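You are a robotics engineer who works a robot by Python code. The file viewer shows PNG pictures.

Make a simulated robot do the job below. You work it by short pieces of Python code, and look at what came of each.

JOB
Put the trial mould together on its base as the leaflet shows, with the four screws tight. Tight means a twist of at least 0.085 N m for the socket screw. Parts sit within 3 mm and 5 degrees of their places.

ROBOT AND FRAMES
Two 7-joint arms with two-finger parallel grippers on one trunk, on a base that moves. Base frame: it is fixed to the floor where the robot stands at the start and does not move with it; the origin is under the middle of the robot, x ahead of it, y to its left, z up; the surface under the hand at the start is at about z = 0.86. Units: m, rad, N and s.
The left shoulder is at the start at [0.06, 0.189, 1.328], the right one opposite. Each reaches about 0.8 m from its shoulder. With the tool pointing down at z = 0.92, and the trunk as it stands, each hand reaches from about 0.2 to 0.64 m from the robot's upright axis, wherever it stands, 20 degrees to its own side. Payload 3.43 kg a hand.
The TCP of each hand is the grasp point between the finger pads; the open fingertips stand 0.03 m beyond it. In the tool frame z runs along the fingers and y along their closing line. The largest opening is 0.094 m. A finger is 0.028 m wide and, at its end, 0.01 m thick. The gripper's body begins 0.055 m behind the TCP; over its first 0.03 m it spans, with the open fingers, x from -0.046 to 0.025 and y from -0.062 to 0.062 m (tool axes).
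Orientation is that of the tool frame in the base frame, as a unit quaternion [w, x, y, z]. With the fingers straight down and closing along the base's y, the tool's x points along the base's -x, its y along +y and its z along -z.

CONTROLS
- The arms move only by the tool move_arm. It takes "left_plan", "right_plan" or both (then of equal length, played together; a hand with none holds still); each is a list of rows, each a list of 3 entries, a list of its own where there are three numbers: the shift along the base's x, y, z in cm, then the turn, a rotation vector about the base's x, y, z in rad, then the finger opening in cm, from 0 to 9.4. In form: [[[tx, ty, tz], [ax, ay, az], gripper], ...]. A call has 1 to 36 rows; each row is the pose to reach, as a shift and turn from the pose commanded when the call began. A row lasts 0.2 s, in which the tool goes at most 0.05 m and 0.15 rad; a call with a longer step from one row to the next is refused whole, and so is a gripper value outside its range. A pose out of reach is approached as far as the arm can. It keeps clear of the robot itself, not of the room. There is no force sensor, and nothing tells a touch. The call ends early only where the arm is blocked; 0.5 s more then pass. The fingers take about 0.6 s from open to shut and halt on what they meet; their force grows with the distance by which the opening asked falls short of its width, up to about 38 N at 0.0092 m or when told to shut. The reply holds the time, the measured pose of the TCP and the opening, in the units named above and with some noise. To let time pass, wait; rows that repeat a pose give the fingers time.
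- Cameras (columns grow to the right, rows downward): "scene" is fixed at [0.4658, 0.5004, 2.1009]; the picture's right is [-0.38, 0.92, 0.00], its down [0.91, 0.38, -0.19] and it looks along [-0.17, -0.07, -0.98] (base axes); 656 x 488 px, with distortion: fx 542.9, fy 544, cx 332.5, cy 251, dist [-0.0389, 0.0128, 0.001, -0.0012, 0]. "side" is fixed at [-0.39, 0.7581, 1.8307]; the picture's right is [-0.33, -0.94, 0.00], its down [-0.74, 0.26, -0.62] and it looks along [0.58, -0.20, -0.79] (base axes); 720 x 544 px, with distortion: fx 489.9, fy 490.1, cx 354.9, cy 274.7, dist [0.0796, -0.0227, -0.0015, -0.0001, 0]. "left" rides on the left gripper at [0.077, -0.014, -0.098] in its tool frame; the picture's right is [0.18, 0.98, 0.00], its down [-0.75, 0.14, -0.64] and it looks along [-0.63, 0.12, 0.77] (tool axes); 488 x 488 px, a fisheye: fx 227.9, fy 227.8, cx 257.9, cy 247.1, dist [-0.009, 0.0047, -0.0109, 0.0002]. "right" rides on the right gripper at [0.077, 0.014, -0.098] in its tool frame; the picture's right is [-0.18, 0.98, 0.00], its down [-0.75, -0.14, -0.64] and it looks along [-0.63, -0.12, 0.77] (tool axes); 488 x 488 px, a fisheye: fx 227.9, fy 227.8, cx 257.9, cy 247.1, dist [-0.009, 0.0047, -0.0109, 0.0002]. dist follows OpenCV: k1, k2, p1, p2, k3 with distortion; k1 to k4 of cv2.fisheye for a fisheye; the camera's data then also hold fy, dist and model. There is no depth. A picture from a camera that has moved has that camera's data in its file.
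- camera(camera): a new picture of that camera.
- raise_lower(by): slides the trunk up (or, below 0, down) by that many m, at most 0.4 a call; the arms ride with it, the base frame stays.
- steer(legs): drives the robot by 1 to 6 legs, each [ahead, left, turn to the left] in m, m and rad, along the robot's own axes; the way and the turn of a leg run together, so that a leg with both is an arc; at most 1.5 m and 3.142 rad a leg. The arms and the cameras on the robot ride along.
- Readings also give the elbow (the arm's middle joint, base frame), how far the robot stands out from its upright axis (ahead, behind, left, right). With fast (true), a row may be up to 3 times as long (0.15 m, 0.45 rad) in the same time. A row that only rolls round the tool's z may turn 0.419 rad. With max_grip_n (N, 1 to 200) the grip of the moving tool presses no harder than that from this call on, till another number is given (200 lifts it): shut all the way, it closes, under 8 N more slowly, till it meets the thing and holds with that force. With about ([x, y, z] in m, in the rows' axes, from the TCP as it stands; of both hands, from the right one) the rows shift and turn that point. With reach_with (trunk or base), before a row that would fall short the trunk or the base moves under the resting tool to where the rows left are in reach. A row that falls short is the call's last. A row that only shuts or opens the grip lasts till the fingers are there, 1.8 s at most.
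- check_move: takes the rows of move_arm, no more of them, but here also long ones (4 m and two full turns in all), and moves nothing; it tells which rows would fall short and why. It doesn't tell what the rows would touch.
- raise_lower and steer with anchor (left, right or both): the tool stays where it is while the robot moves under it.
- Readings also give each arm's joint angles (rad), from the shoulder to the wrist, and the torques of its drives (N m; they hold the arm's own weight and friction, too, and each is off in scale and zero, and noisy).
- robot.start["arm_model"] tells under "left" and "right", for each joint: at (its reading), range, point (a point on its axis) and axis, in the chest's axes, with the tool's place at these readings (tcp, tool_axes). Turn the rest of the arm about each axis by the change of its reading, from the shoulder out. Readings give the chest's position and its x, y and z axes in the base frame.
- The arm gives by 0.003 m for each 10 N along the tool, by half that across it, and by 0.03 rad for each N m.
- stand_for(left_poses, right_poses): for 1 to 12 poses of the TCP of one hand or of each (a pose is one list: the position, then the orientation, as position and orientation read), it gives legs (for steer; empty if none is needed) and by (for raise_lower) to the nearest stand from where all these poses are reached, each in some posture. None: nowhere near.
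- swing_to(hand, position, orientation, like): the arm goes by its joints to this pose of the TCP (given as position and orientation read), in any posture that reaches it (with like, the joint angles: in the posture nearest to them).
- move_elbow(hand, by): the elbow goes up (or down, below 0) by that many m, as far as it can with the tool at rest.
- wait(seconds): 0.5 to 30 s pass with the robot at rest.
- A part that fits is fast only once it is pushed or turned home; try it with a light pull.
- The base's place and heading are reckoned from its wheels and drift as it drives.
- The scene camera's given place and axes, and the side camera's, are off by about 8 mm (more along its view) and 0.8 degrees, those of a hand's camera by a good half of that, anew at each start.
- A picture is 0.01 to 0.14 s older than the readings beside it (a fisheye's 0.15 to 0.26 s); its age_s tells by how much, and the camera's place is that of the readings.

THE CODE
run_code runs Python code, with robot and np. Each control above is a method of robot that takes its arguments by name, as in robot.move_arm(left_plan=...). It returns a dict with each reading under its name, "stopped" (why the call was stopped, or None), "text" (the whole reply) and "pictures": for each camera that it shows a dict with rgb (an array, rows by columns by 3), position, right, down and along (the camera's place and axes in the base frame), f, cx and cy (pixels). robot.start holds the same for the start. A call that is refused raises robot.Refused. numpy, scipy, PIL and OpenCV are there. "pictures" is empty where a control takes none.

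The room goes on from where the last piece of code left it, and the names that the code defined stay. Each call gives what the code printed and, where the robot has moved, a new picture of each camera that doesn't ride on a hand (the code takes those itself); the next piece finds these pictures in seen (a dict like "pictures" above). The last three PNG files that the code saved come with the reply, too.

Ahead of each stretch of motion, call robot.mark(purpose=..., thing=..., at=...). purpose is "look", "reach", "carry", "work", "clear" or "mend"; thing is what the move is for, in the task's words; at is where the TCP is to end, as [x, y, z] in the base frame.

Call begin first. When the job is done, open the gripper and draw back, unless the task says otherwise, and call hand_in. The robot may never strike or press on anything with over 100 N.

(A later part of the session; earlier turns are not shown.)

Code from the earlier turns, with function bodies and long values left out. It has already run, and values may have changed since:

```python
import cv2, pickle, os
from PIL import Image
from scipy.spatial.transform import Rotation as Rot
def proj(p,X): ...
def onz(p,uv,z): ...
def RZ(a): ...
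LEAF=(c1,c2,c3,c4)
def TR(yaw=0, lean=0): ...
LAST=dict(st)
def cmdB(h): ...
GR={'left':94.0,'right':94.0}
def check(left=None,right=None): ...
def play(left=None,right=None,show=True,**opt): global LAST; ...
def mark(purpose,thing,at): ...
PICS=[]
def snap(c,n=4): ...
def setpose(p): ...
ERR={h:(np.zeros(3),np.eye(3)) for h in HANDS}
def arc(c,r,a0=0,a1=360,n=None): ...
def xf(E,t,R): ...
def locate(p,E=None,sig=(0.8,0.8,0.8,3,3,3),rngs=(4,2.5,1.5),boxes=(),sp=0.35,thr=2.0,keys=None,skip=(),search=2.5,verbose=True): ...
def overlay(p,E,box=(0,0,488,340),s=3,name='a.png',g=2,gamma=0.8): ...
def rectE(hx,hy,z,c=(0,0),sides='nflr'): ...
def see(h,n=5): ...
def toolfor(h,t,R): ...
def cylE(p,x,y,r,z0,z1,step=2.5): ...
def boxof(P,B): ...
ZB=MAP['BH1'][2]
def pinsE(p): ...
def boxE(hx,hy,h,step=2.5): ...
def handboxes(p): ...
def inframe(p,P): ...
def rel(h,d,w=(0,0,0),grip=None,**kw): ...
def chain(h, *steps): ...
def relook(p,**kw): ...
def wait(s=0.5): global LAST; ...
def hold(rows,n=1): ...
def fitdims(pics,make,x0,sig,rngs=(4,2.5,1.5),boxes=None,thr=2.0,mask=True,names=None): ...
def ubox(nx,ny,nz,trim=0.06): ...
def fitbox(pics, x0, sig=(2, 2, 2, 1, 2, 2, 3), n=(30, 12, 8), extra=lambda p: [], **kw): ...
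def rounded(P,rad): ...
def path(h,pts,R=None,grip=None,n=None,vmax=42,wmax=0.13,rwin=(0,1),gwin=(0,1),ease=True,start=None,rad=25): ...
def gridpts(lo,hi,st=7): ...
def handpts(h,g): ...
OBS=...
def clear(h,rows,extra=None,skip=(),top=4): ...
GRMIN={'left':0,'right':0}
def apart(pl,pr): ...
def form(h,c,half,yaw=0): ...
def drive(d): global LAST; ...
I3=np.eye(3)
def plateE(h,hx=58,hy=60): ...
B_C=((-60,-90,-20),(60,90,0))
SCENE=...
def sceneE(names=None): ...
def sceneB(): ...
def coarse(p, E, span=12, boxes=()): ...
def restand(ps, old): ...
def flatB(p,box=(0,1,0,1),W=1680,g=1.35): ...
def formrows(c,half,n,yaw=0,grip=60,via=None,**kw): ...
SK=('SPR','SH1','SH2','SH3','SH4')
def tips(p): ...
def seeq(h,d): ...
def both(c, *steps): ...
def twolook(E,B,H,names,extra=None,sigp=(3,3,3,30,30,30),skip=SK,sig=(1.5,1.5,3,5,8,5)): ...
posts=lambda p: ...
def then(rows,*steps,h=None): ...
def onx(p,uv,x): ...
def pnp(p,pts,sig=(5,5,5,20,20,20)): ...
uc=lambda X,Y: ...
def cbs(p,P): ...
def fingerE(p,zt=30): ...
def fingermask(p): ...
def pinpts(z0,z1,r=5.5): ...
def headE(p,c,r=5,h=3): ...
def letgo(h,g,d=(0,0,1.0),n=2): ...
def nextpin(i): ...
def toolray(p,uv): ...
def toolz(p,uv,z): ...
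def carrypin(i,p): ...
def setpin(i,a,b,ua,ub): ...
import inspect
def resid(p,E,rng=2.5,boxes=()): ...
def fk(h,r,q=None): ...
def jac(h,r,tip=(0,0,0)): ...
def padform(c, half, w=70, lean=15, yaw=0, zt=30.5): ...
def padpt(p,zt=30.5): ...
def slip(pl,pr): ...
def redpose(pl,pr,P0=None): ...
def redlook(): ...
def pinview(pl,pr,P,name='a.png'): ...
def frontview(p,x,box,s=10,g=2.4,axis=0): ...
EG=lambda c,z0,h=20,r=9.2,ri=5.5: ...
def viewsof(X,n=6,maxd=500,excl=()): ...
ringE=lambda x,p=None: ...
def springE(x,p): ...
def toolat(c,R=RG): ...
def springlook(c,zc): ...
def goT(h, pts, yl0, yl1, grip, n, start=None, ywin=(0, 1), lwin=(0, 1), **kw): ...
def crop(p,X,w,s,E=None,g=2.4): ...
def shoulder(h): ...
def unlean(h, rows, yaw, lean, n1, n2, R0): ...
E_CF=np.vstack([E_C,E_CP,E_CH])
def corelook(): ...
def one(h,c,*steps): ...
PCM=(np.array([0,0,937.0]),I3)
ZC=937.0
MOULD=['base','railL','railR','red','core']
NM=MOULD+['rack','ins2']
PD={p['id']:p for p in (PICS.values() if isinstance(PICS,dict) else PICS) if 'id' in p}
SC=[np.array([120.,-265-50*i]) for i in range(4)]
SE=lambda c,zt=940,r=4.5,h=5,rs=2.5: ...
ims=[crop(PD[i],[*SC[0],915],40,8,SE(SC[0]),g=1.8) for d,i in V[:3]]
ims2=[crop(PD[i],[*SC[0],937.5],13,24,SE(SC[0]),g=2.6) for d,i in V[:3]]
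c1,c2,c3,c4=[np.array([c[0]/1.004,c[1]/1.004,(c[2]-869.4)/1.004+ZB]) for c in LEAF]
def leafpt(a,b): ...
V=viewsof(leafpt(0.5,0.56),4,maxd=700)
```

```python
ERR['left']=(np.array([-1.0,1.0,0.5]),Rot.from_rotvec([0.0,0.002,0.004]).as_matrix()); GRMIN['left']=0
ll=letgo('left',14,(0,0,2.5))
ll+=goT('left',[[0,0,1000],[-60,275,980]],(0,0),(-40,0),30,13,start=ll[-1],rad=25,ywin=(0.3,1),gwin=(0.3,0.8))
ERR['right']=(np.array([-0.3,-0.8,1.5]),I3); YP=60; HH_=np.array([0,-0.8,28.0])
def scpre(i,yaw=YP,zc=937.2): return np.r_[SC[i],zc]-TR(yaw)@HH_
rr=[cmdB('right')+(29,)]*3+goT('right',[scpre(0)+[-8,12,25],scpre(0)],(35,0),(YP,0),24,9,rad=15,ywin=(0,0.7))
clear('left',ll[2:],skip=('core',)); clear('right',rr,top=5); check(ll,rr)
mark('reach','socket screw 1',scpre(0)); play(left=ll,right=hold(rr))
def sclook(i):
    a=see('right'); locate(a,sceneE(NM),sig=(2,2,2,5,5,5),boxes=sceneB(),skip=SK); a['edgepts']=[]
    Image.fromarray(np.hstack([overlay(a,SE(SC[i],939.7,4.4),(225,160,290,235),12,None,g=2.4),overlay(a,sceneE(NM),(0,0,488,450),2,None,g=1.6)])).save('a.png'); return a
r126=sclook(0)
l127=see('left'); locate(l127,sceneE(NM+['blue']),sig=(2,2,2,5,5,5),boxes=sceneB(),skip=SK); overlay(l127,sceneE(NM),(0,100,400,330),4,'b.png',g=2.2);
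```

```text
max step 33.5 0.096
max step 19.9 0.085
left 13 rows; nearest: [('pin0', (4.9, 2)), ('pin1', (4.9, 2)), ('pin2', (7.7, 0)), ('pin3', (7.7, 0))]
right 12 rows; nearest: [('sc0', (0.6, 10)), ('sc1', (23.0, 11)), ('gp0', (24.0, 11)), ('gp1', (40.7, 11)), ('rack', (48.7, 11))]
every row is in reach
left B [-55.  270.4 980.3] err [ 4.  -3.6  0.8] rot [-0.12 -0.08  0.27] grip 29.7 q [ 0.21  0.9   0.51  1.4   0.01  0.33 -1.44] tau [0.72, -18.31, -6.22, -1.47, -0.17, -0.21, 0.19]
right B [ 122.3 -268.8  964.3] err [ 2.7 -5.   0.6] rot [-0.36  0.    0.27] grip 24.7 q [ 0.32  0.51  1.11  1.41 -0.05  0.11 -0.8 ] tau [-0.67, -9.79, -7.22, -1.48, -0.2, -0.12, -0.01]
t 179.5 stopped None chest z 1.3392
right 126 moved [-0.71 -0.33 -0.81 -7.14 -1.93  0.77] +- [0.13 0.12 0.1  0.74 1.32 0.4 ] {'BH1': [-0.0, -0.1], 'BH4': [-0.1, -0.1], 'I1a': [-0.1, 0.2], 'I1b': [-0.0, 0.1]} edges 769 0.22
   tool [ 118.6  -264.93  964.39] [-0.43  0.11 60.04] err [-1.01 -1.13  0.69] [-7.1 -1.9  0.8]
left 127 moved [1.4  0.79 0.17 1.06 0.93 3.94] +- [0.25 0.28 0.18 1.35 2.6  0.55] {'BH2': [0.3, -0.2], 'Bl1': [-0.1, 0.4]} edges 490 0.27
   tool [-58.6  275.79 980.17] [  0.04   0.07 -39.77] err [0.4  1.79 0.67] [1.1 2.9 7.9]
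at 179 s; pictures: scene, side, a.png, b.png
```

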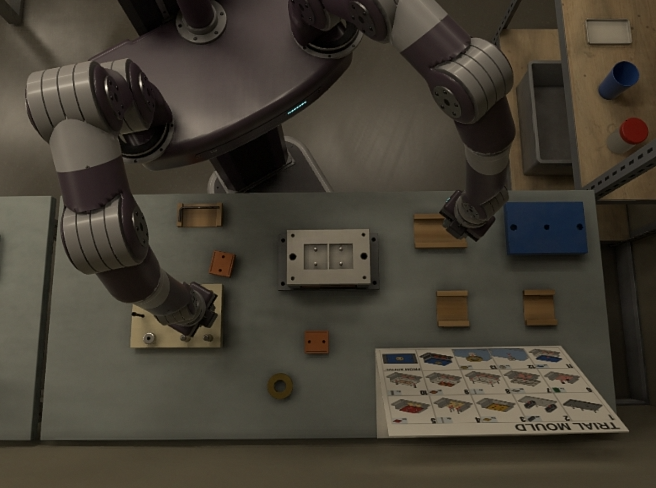

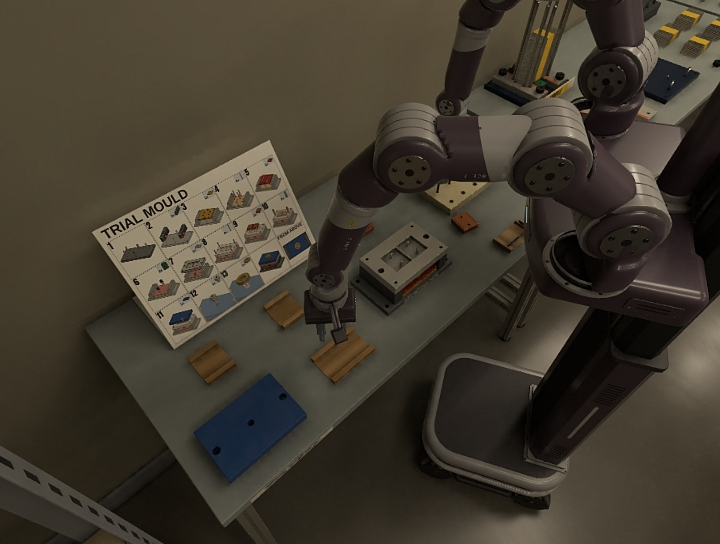

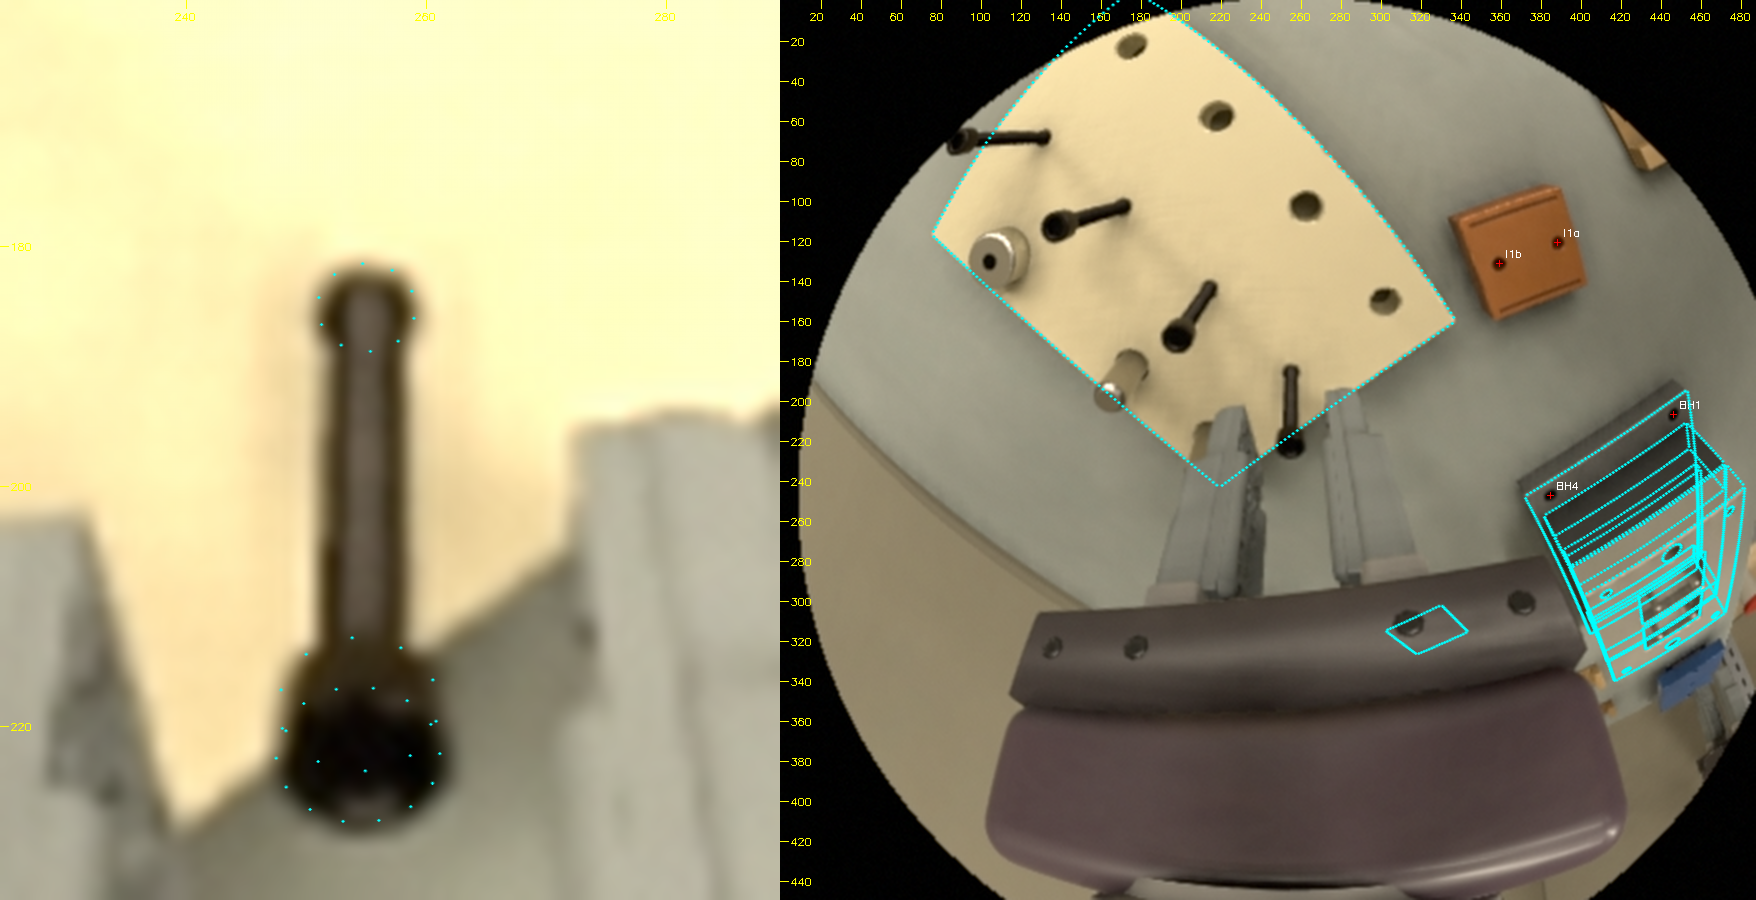

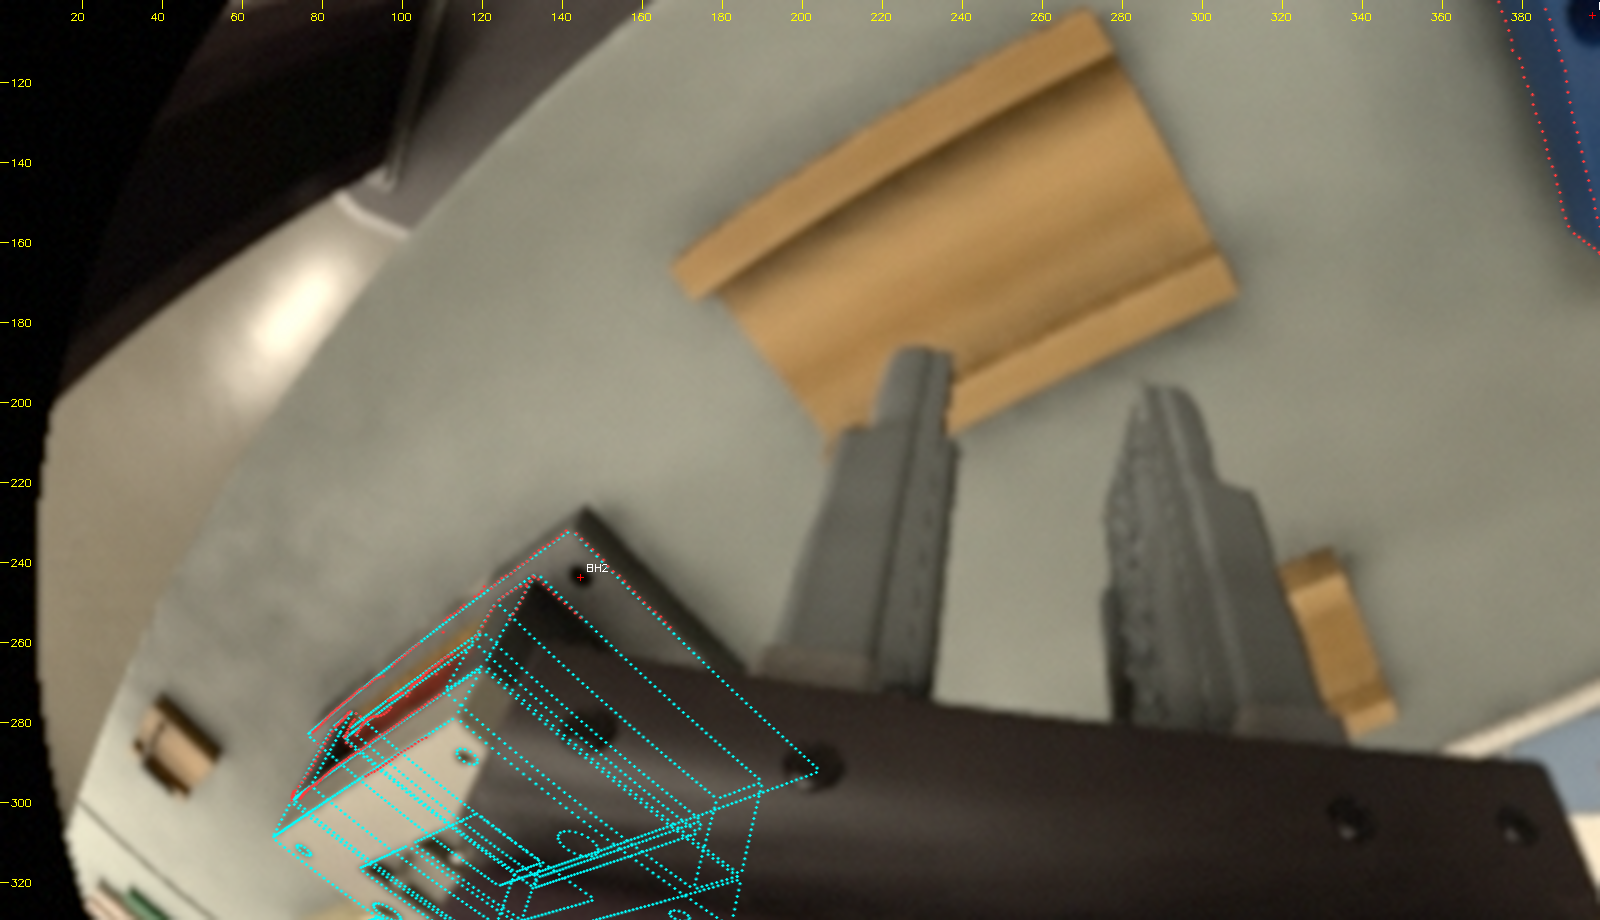

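```python
SH=[np.array(v,float) for v in((47,-77),(-47,-77),(47,77),(-47,77))]
def scpts(): return np.array([[2.5*np.cos(a),-0.8+2.5*np.sin(a),z] for a in np.linspace(0,6.28,6) for z in np.linspace(30,105,16)])
def carryscrew(i,a,yaw,e,n=17,off=(0,0),ztcp=1047):
    OBS.pop('sc%d'%i,None); t,R=cmdB('right'); tt,RR=a['tool']; y0=YP; Rn=ERR['right'][1].T@TR(y0)
    d=np.r_[SC[i]+off,937.2]-TR(y0)@HH_-tt; print('shift',d.round(2))
    rows=[(t+d,Rn,15),(t+d,Rn,0)]; GRMIN['right']=8.5; s=t+d; ERR['right']=(np.array(e,float),I3)
    rows+=goT('right',[s+ERR['right'][0]+[0,0,50],np.r_[SH[i],0]*0.55+np.r_[SC[i],0]*0.45+[0,0,ztcp+8],np.r_[SH[i],ztcp+10]-TR(yaw)@[0,-0.8,0],np.r_[SH[i],ztcp]-TR(yaw)@[0,-0.8,0]],(y0,0),(yaw,0),0,n,start=rows[-1],rad=22,ywin=(0.02,1))
    clear('right',rows[2:],scpts(),skip=('rack','table'),top=4); check(right=rows); return rows
rows=carryscrew(0,r126,175,(-0.8,-1.7,1.3),n=19,off=(0.25,0.1))
mark('carry','socket screw 1',[47,-77,980]); play(right=hold(rows),max_grip_n=200)
a=see('right'); locate(a,sceneE(NM),sig=(2,2,2,5,5,5),boxes=sceneB(),skip=SK); a['edgepts']=[]; r128=a
t,R=a['tool']; AX=np.array([[*(t+R@[0,-0.8,z]),0,0,1] for z in(25.5,30.5,60,90,95,100,105)])
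Image.fromarray(np.hstack([overlay(a,np.vstack([AX,arc((*SH[0],ZC),3.6,n=12)]),(225,155,290,235),12,None,g=2.0),overlay(a,sceneE(NM),(0,0,488,480),2,None,g=1.6)])).save('a.png')
```

```text
shift [0.96 0.43 0.81]
max step 19.1 0.135
right 19 rows; nearest: [('core', (5.0, 18)), ('sc1', (23.7, 0)), ('railR', (26.6, 18)), ('gp0', (27.0, 0))]
every row is in reach
right B [  52.1  -79.9 1046.8] err [ 4.4 -3.8  1.1] rot [-0.06 -0.22  0.12] grip 8.6 q [-0.31  0.34  0.96  1.54 -0.    0.31 -2.22] tau [-0.57, -9.35, -8.77, -2.53, -0.21, -0.11, 0.03]
t 184.3 stopped None chest z 1.3398
right 128 moved [ 1.51  0.43 -1.23  0.8  -4.07 -0.55] +- [0.2  0.19 0.11 0.96 1.19 0.46] {'BH4': [0.0, -0.0], 'I1a': [0.1, -0.1], 'I1b': [-0.0, 0.1], 'I2a': [0.1, -0.3], 'I2b': [-0.1, -0.0]} edges 966 0.36
   tool [  48.44  -77.37 1045.77] [ -0.35  -0.09 174.97] err [ 0.71 -1.27  0.07] [ 0.8 -4.1 -0.5]
at 184 s; pictures: scene, side, a.png
```

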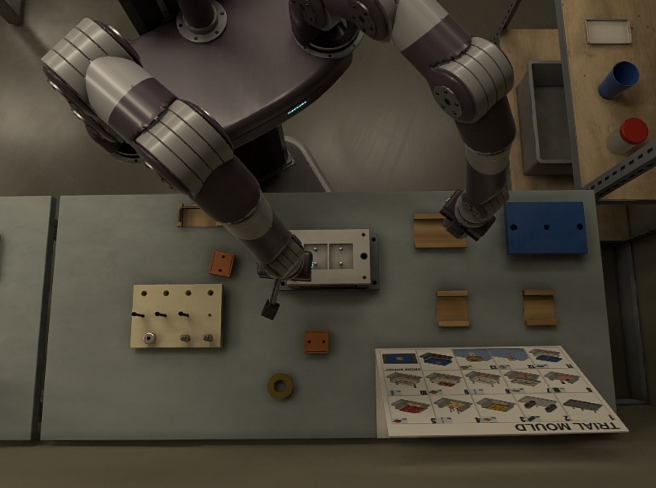

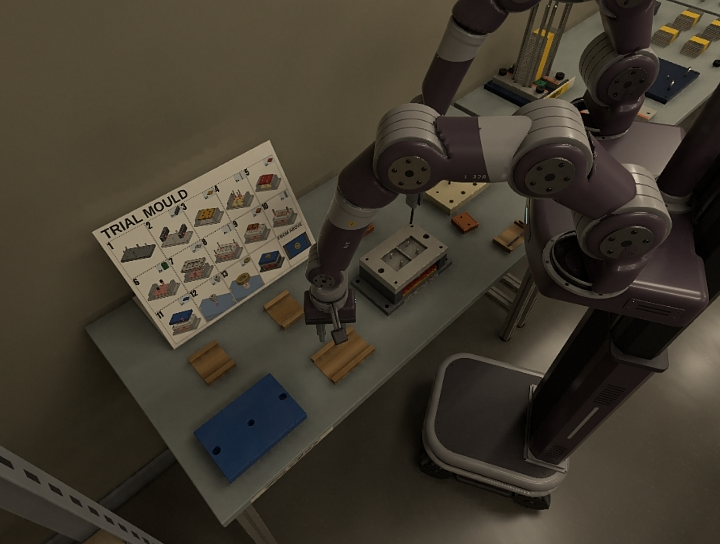

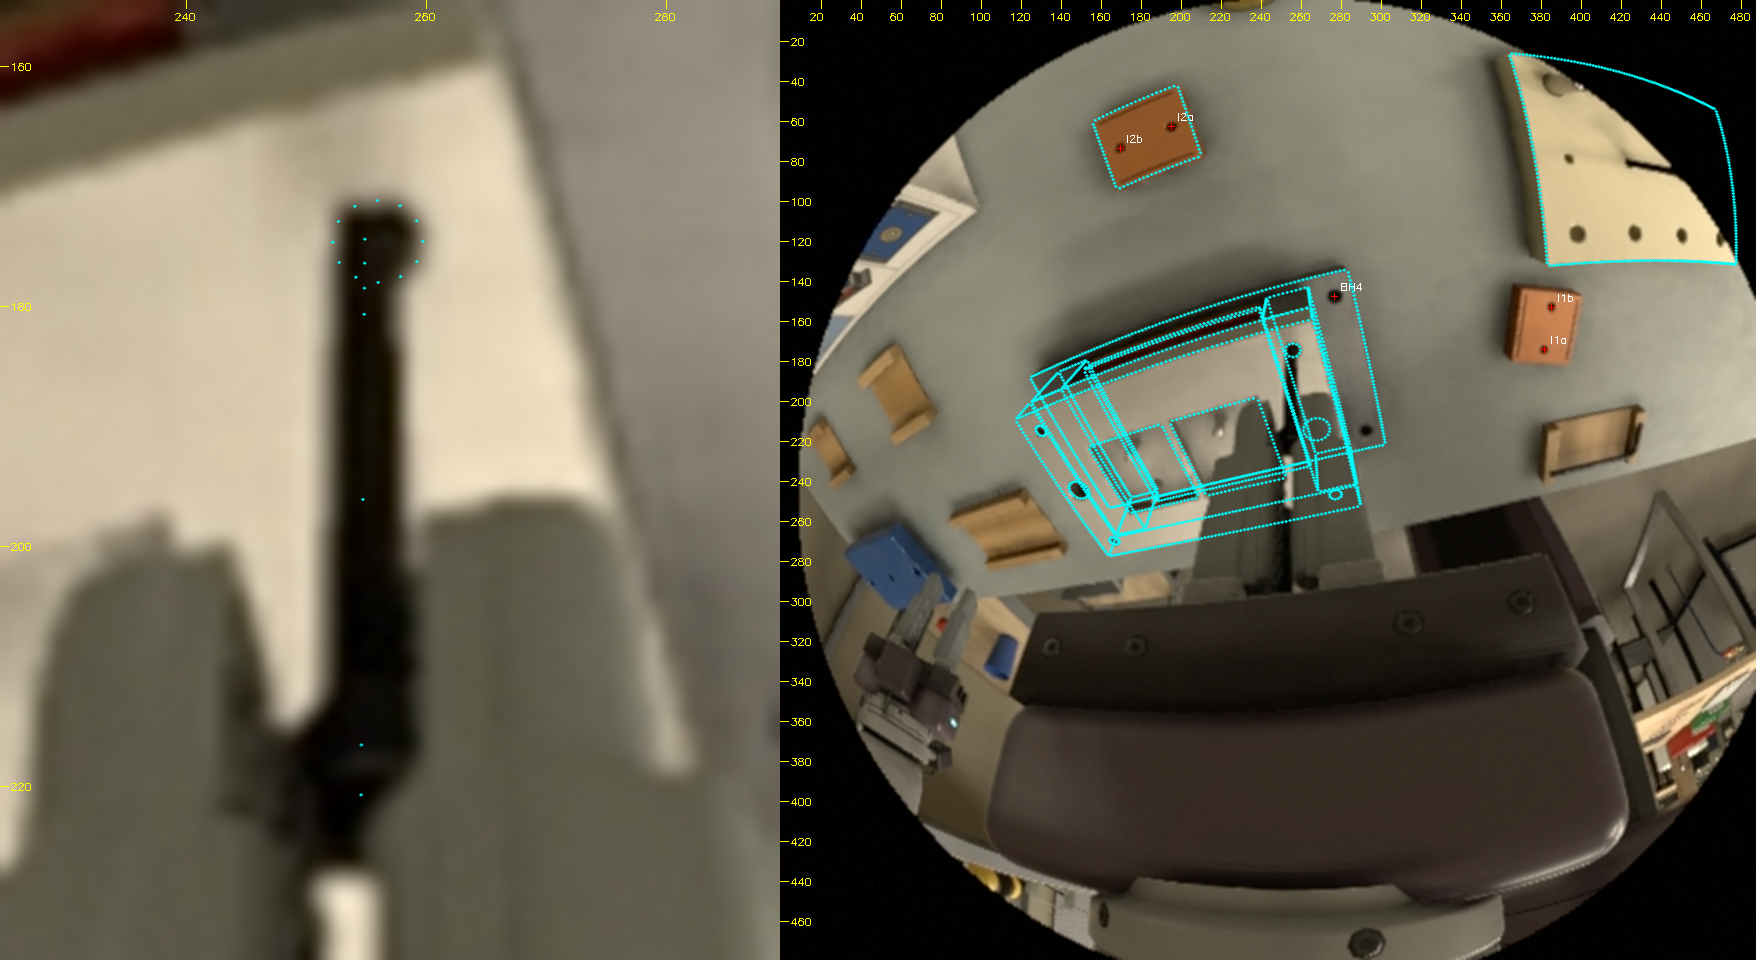

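```python
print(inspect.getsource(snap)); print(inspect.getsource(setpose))
s_=snap('side',8); b=see('left'); locate(b,sceneE(NM+['blue']),sig=(2,2,2,5,5,5),boxes=sceneB(),skip=SK,verbose=False)
AX=np.array([[*(t+R@[0,-0.8,z]),0,0,1] for z in(34.5,60,90,95,100,105)])
Image.fromarray(np.hstack([crop(s_,[47,-77,965],28,16,np.vstack([AX,xf(rectE(60,90,0),*PCM),arc((*SH[0],ZC),3.6,n=6)]),g=2.6),crop(b,[47,-77,965],40,11,AX,g=2.6)[:880].repeat(1,0)[:880] if False else cv2.resize(crop(b,[47,-77,965],40,11,AX,g=2.6),(896,896))])).save('a.png')
```

```text
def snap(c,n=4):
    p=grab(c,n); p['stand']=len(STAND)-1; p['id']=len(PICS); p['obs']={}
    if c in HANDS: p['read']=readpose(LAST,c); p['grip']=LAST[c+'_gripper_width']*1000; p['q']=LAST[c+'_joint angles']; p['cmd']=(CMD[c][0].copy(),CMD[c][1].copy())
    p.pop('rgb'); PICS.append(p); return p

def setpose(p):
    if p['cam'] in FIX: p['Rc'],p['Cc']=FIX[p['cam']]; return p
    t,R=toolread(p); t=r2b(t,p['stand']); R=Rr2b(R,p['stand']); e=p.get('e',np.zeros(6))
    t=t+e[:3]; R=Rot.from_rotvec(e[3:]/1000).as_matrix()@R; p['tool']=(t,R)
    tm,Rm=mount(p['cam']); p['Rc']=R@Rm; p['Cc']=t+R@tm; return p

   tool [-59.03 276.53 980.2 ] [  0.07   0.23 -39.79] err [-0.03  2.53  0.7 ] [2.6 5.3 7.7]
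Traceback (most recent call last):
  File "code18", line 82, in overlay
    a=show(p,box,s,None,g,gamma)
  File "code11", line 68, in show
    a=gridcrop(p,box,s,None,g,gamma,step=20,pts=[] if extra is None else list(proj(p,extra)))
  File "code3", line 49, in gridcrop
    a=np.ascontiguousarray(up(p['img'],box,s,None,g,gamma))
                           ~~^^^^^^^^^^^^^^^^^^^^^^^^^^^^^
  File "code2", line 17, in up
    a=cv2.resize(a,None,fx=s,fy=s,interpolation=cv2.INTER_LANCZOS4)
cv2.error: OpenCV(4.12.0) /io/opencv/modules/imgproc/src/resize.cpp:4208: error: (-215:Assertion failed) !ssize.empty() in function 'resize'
at 184 s; pictures: none, as the robot has not moved
```

```python
setpose(s_); print(proj(b,AX[:,:3]).round(1))
im1=crop(s_,[47,-77,965],28,16,np.vstack([AX,xf(rectE(60,90,0),*PCM),arc((*SH[0],ZC),3.6,n=6)]),g=2.6)
b['edgepts']=[]; im2=overlay(b,AX,(40,290,152,402),8,None,g=2.6)
Image.fromarray(np.hstack([im1,im2])).save('a.png')
```

```text
[[106.4 377.9]
 [110.  365.3]
 [114.5 350.9]
 [115.3 348.5]
 [116.1 346.2]
 [116.9 343.9]]
at 184 s; pictures: a.png
```

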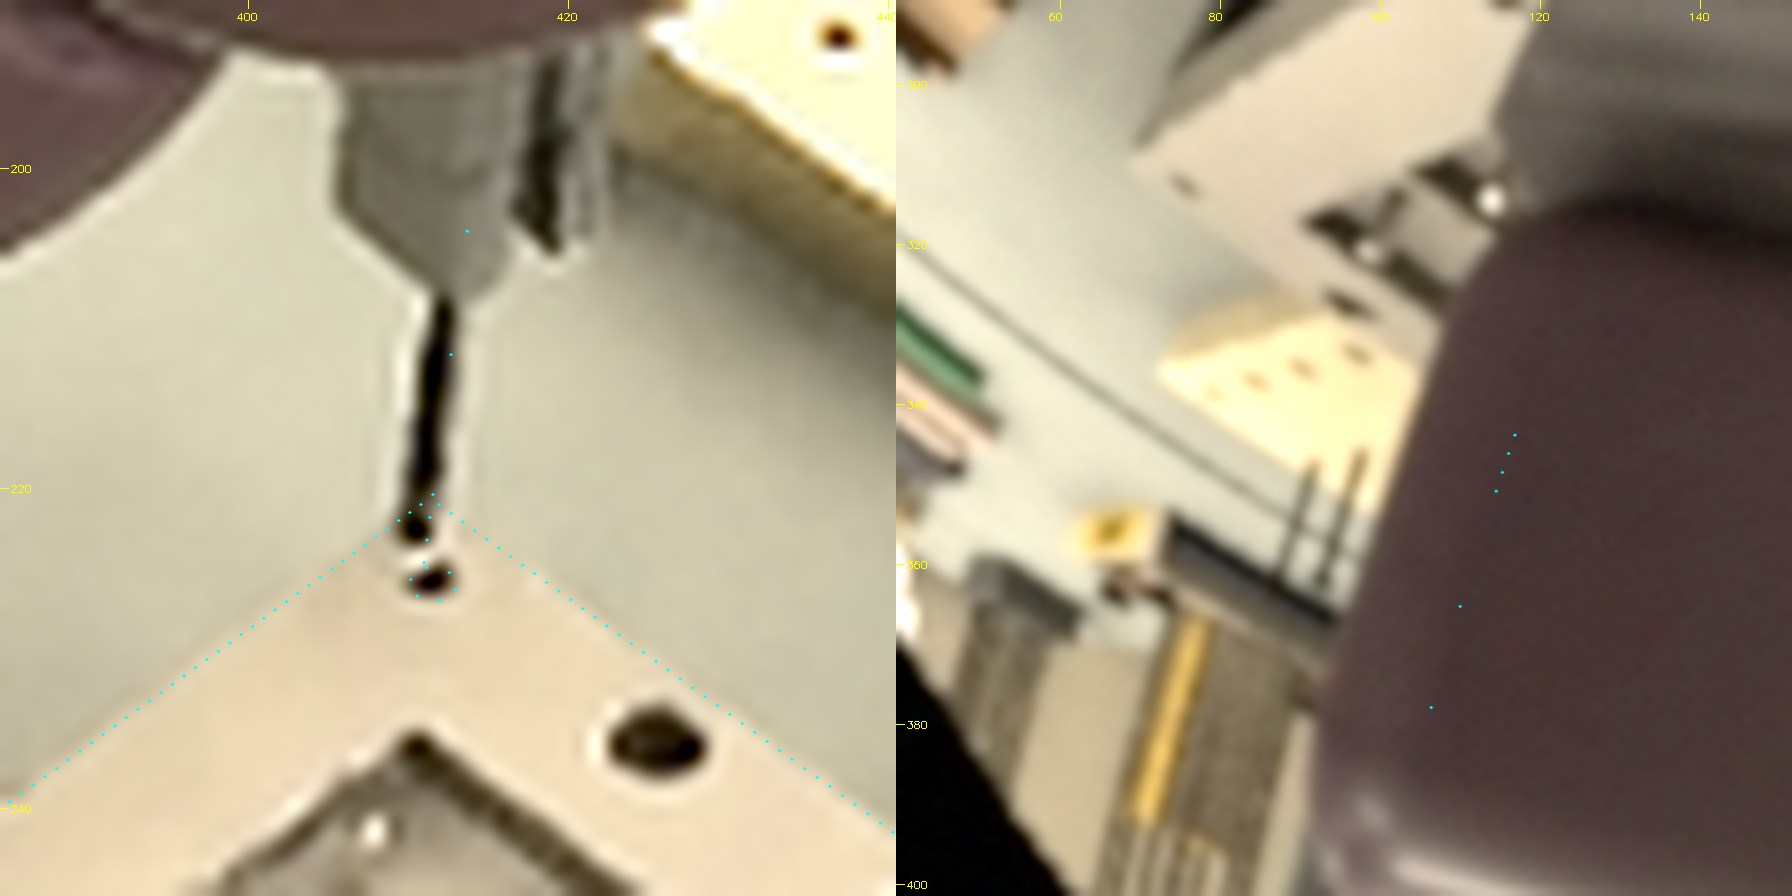

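```python
def silh(p,v0,v1,u0=255,w=9):
    g=p['img'].astype(float).mean(2); out=[]
    for v in range(v0,v1+1):
        r=g[v,u0-w:u0+w+1]; bg=np.linspace(r[:2].mean(),r[-2:].mean(),len(r)); a=np.clip((bg-r)/(bg-r.min()),0,1); a[a<0.12]=0
        out.append((v,round((a*np.arange(u0-w,u0+w+1)).sum()/a.sum(),2),round(a.sum(),2)))
    return out
print(silh(r128,180,194,255,7)); print(proj(r128,np.array([t+R@[0,-0.8,z] for z in(65,75,85,105.5)])).round(2))
tip=onz(r128,(255.1,174.1),940.3)[0]; print(tip)
```

```text
[(180, np.float64(254.88), np.float64(5.64)), (181, np.float64(254.87), np.float64(5.67)), (182, np.float64(254.87), np.float64(5.71)), (183, np.float64(254.89), np.float64(5.89)), (184, np.float64(254.98), np.float64(6.31)), (185, np.float64(254.98), np.float64(6.4)), (186, np.float64(254.97), np.float64(6.41)), (187, np.float64(254.98), np.float64(6.42)), (188, np.float64(254.97), np.float64(6.4)), (189, np.float64(254.97), np.float64(6.39)), (190, np.float64(254.99), np.float64(6.45)), (191, np.float64(255.03), np.float64(6.52)), (192, np.float64(255.05), np.float64(6.54)), (193, np.float64(255.05), np.float64(6.54)), (194, np.float64(255.06), np.float64(6.62))]
[[254.77 193.22]
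 [254.81 187.85]
 [254.84 182.96]
 [254.91 174.23]]
[ 49.0342 -76.7023 940.3   ]
at 184 s; pictures: none, as the robot has not moved
```

```python
def rlook(show_=True,hole_=None,skip=SK):
    a=see('right'); locate(a,sceneE(NM),sig=(2,2,3,5,5,5),boxes=sceneB(),skip=skip); a['edgepts']=[]
    if show_:
        t,R=a['tool']; AX=np.array([[*(t+R@[0,-0.8,z]),0,0,1] for z in(25.5,30.5,60)])
        overlay(a,np.vstack([AX]+[arc((*s_,ZC),3.6,n=12) for s_ in SH]),(220,160,295,240),11,'a.png',g=2.0)
    return a
t0=np.array(LAST['right_joint torques']); e0=ERR['right'][0].copy()
rows=one('right',[49.1,-76.75,940.3],((-2.2,-0.25,0),(0,0.2,0),2),((0,0,-10),(0,0,0),4))
play(right=hold(rows)); r130=rlook(); print(ERR['right'][0]-e0,(np.array(LAST['right_joint torques'])-t0).round(2))
```

```text
right B [  51.5  -80.9 1037.2] err [ 5.6 -4.6  1.5] rot [-0.03 -0.31  0.01] grip 8.6 q [-0.32  0.36  0.97  1.52 -0.01  0.29 -2.21] tau [-0.36, -9.76, -8.79, -2.54, -0.12, -0.13, -0.07]
t 186.0 stopped None chest z 1.3398
right 131 moved [ 0.14  0.83  1.07 -0.83 -3.4   0.52] +- [0.18 0.17 0.11 0.93 1.15 0.45] {'BH4': [0.1, -0.0], 'I1a': [0.1, 0.1], 'I1b': [0.1, 0.1], 'I2a': [0.1, -0.2], 'I2b': [-0.1, 0.0]} edges 942 0.36
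   tool [  46.76  -76.79 1036.85] [ -0.35  -0.01 175.  ] err [ 0.86 -0.44  1.14] [-0.  -7.5 -0. ]
[0.1433 0.8318 1.0672] [ 0.21 -0.41 -0.02 -0.01  0.09 -0.02 -0.1 ]
at 186 s; pictures: scene, side, a.png
```

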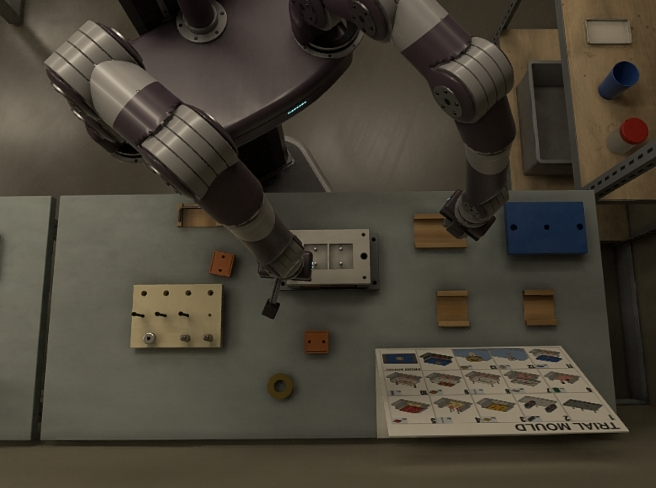

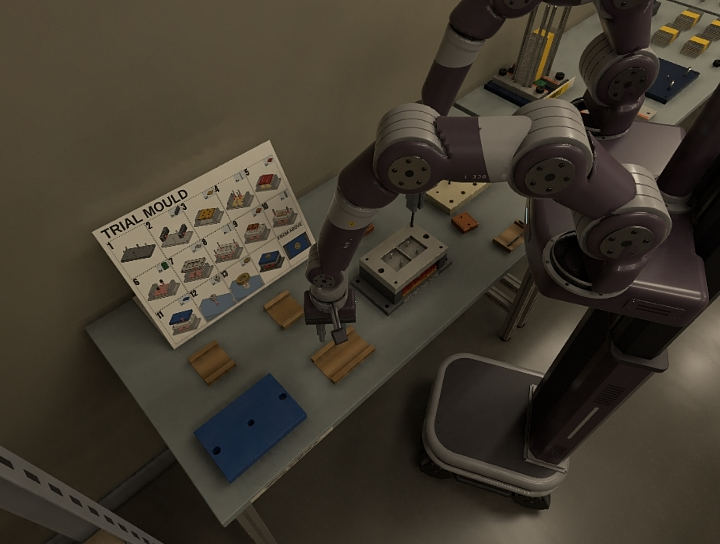

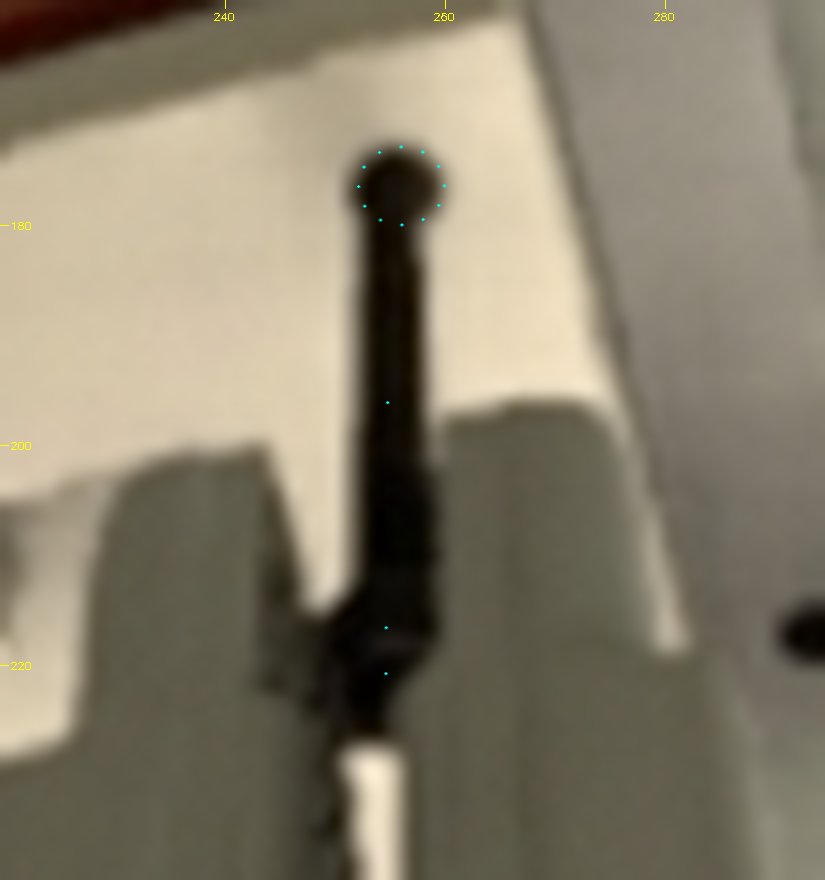

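```python
t0=np.array(LAST['right_joint torques']); e0=ERR['right'][0].copy()
rows=rel('right',[(0,-0.8,-4),(0,0,976.0-1036.85+4)],n=9,rad=2)
play(right=hold(rows)); r131=rlook(); print(ERR['right'][0]-e0,(np.array(LAST['right_joint torques'])-t0).round(2)); print(LAST["right joints allow a turn about the tool's z of"])
```

```text
right B [ 50.2 -81.7 976.6] err [ 4.3 -4.5  1.7] rot [-0.06 -0.42  0.01] grip 8.6 q [-0.31  0.56  1.    1.39 -0.01  0.19 -2.21] tau [-0.85, -11.13, -7.74, -1.6, -0.21, -0.18, -0.02]
t 188.4 stopped None chest z 1.3398
right 132 moved [ 1.05  0.18 -0.5  -0.23 -0.36 -0.39] +- [0.12 0.12 0.09 0.83 1.14 0.45] {'BH4': [0.2, 0.0], 'I1a': [0.1, -0.0], 'I1b': [0.0, 0.1], 'I2a': [0.2, -0.2], 'I2b': [-0.2, 0.0]} edges 798 0.46
   tool [ 47.81 -77.41 975.49] [ -0.38   0.01 174.98] err [ 1.91 -0.26  0.64] [-0.3 -7.8 -0.4]
[ 1.0538  0.1762 -0.5031] [-0.49 -1.37  1.05  0.94 -0.09 -0.05  0.05]
[5.236, -0.698]
at 188 s; pictures: scene, side, a.png
```

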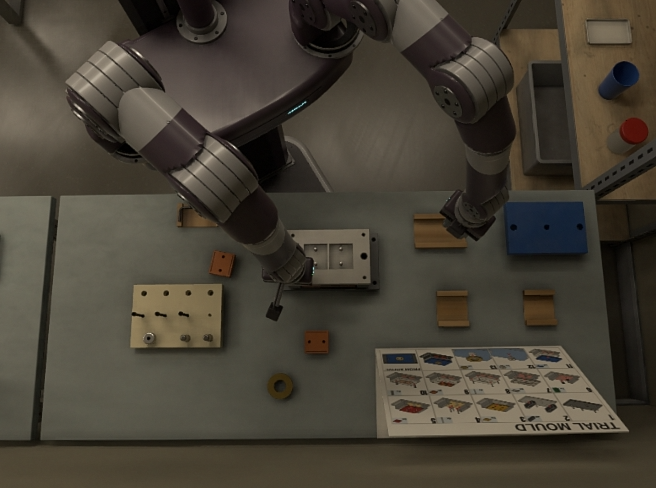

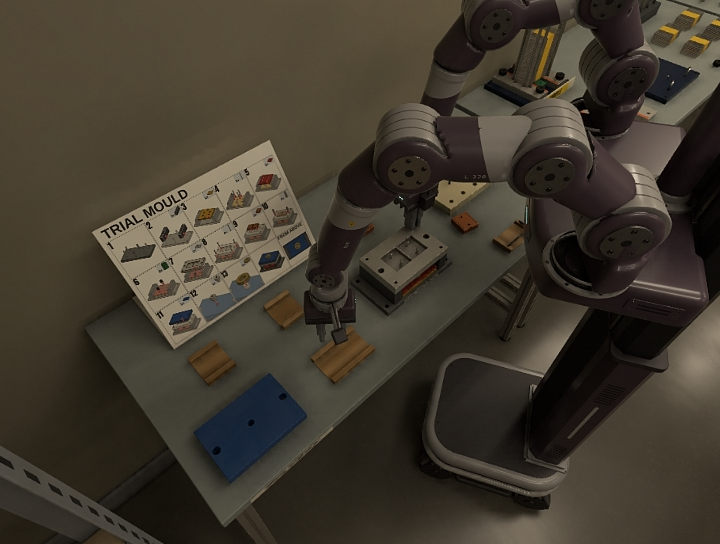

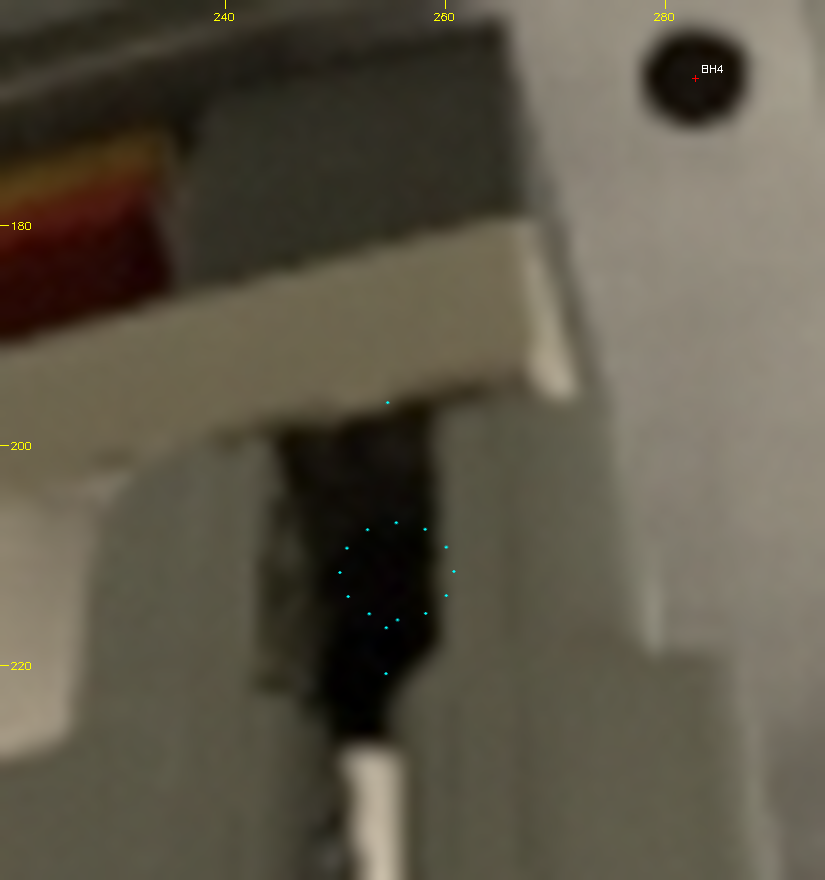

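```python
t0=np.array(LAST['right_joint torques']); e0=ERR['right'][0].copy()
play(right=hold(rel('right',[(-0.5,0,-3.0)],n=2))); r132=rlook(); print(ERR['right'][0]-e0,(np.array(LAST['right_joint torques'])-t0).round(2))
def taus(n=6,h='right'):
    return np.array([robot.camera(camera='scene').get(h+'_joint torques',[np.nan]*7) for i in range(n)])
print(taus())
```

```text
right B [ 50.6 -82.  974.8] err [ 5.2 -4.8  2.9] rot [-0.03 -0.31  0.01] grip 8.7 q [-0.31  0.57  1.    1.38 -0.01  0.18 -2.21] tau [-0.8, -9.4, -7.24, -1.82, -0.22, -0.08, 0.01]
t 189.1 stopped None chest z 1.3399
right 133 moved [ 0.26  0.24  0.86 -1.35  0.55  0.08] +- [0.11 0.11 0.09 0.81 1.04 0.44] {'BH1': [0.3, 0.3], 'BH4': [0.2, 0.0], 'I1a': [0.0, 0.0], 'I1b': [-0.1, 0.1], 'I2a': [-0.0, -0.1], 'I2b': [-0.1, -0.0]} edges 791 0.42
   tool [ 47.57 -77.17 973.36] [ -0.34   0.13 174.98] err [ 2.17 -0.02  1.5 ] [-1.6 -7.3 -0.3]
[0.2628 0.2401 0.8635] [ 0.05  1.73  0.5  -0.22 -0.01  0.1   0.03]
[[nan nan nan nan nan nan nan]
 [nan nan nan nan nan nan nan]
 [nan nan nan nan nan nan nan]
 [nan nan nan nan nan nan nan]
 [nan nan nan nan nan nan nan]
 [nan nan nan nan nan nan nan]]
at 189 s; pictures: scene, side, a.png
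```

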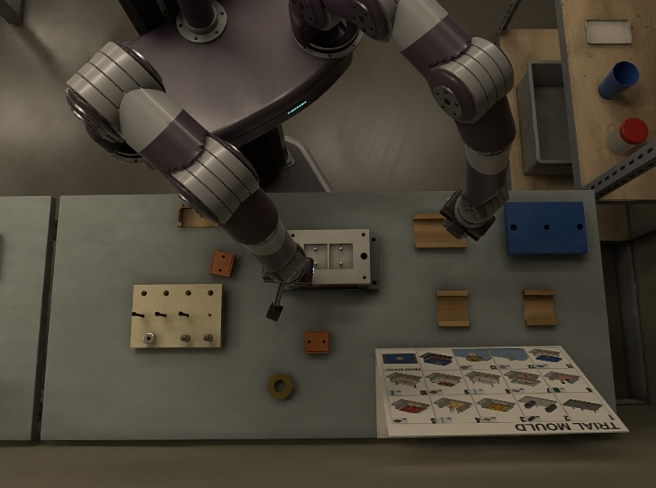

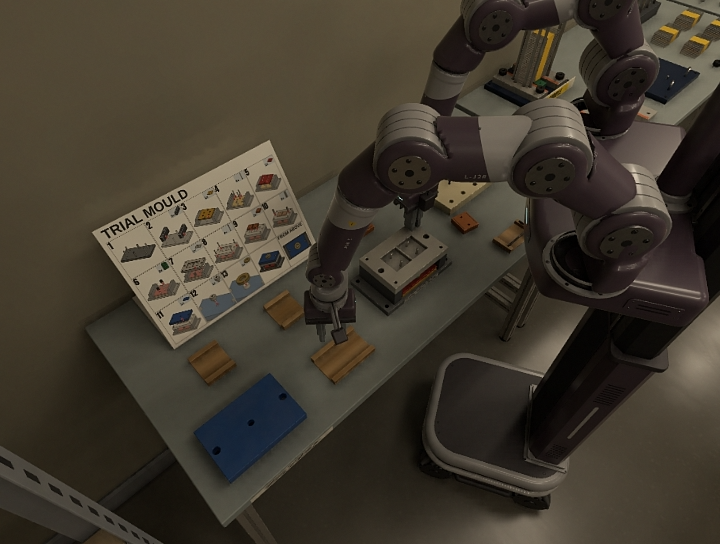

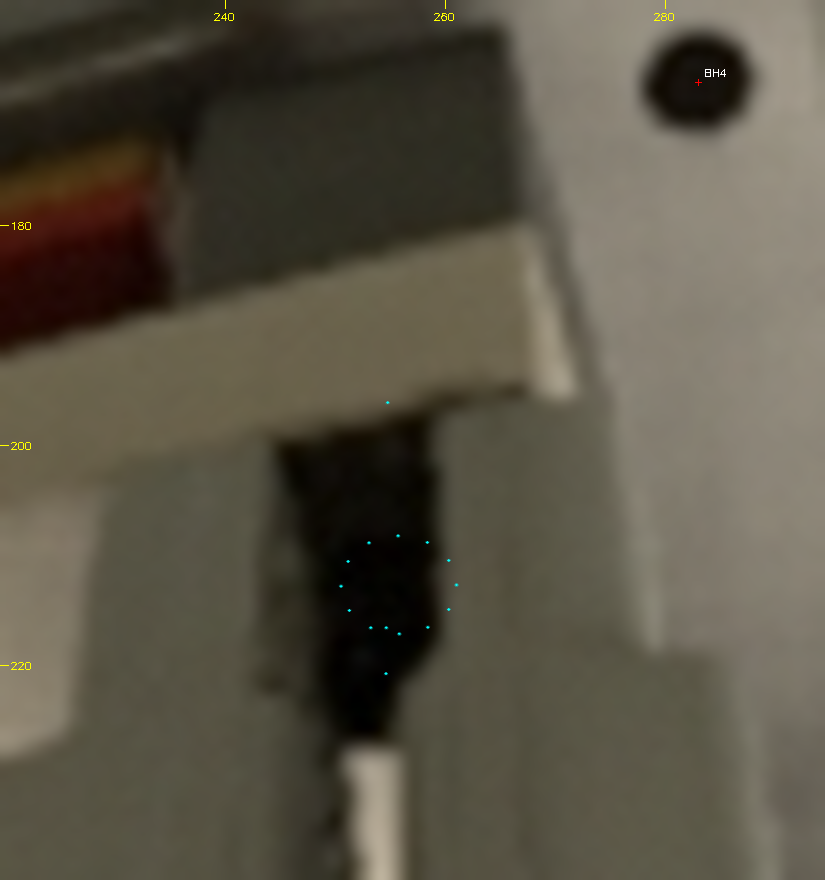

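```python
def roll(h,ang,dz=0,ecc=(0,0),start=None,grip=None,step=0.41):
    # turn about the vertical through the point ecc (tool x, y) by ang (rad, >0 clockwise from above)
    t,R,g=start if start is not None else cmdB(h)+(GR[h],); c=t+R@[ecc[0],ecc[1],0]
    n=int(np.ceil(abs(ang)/step+1)); w=np.ones(n); w[0]=w[-1]=0.5; s=np.cumsum(w)/w.sum(); out=[]
    ax=R[:,2]
    for a in s:
        Q=Rot.from_rotvec(ax*ang*a).as_matrix(); out.append((c+Q@(t-c)+[0,0,dz*a],Q@R,g if grip is None else grip))
    return out
t,R=cmdB('right'); print(np.degrees(np.arccos(-R[2,2])).round(2))
rows=roll('right',5.1,-0.7,(1.2,0))
def yawof(R): return np.degrees(np.arctan2(-R[1,0],-R[0,0]))
mark('work','socket screw 1',[47,-77,972]); e0=ERR['right'][0].copy()
try: play(right=hold(rows))
except robot.Refused as ex: print('refused',ex); play(right=hold(rows),fast=True)
ERR['right']=(np.array([0.9,0.7,1.5])+RZ(np.radians(175-292))@[-1.1,0.9,0],Rot.from_rotvec([-0.002,-0.002,0]).as_matrix())
r133=rlook(); print(yawof(r133['tool'][1]))
```

```text
0.2
right B [ 50.  -82.1 973.3] err [ 3.9 -3.8  2.1] rot [ 0.25 -0.23  0.08] grip 8.6 q [-0.31  0.64  0.87  1.49  0.02  0.14  2.85] tau [-0.38, -9.56, -5.55, -0.07, -0.34, 0.37, 0.03]
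t 192.7 stopped None chest z 1.3399
right 134 moved [-0.94  0.64 -0.13  2.59 -4.19  1.29] +- [0.09 0.09 0.07 0.67 0.87 0.42] {'I2a': [-0.0, 0.2], 'I2b': [-0.1, 0.0]} edges 867 0.48
   tool [ 47.31 -76.41 972.52] [   0.18   -0.06 -117.13] err [1.26 1.91 1.37] [ 0.6 -6.2  1.3]
-117.13450294375806
at 193 s; pictures: scene, side, a.png
```

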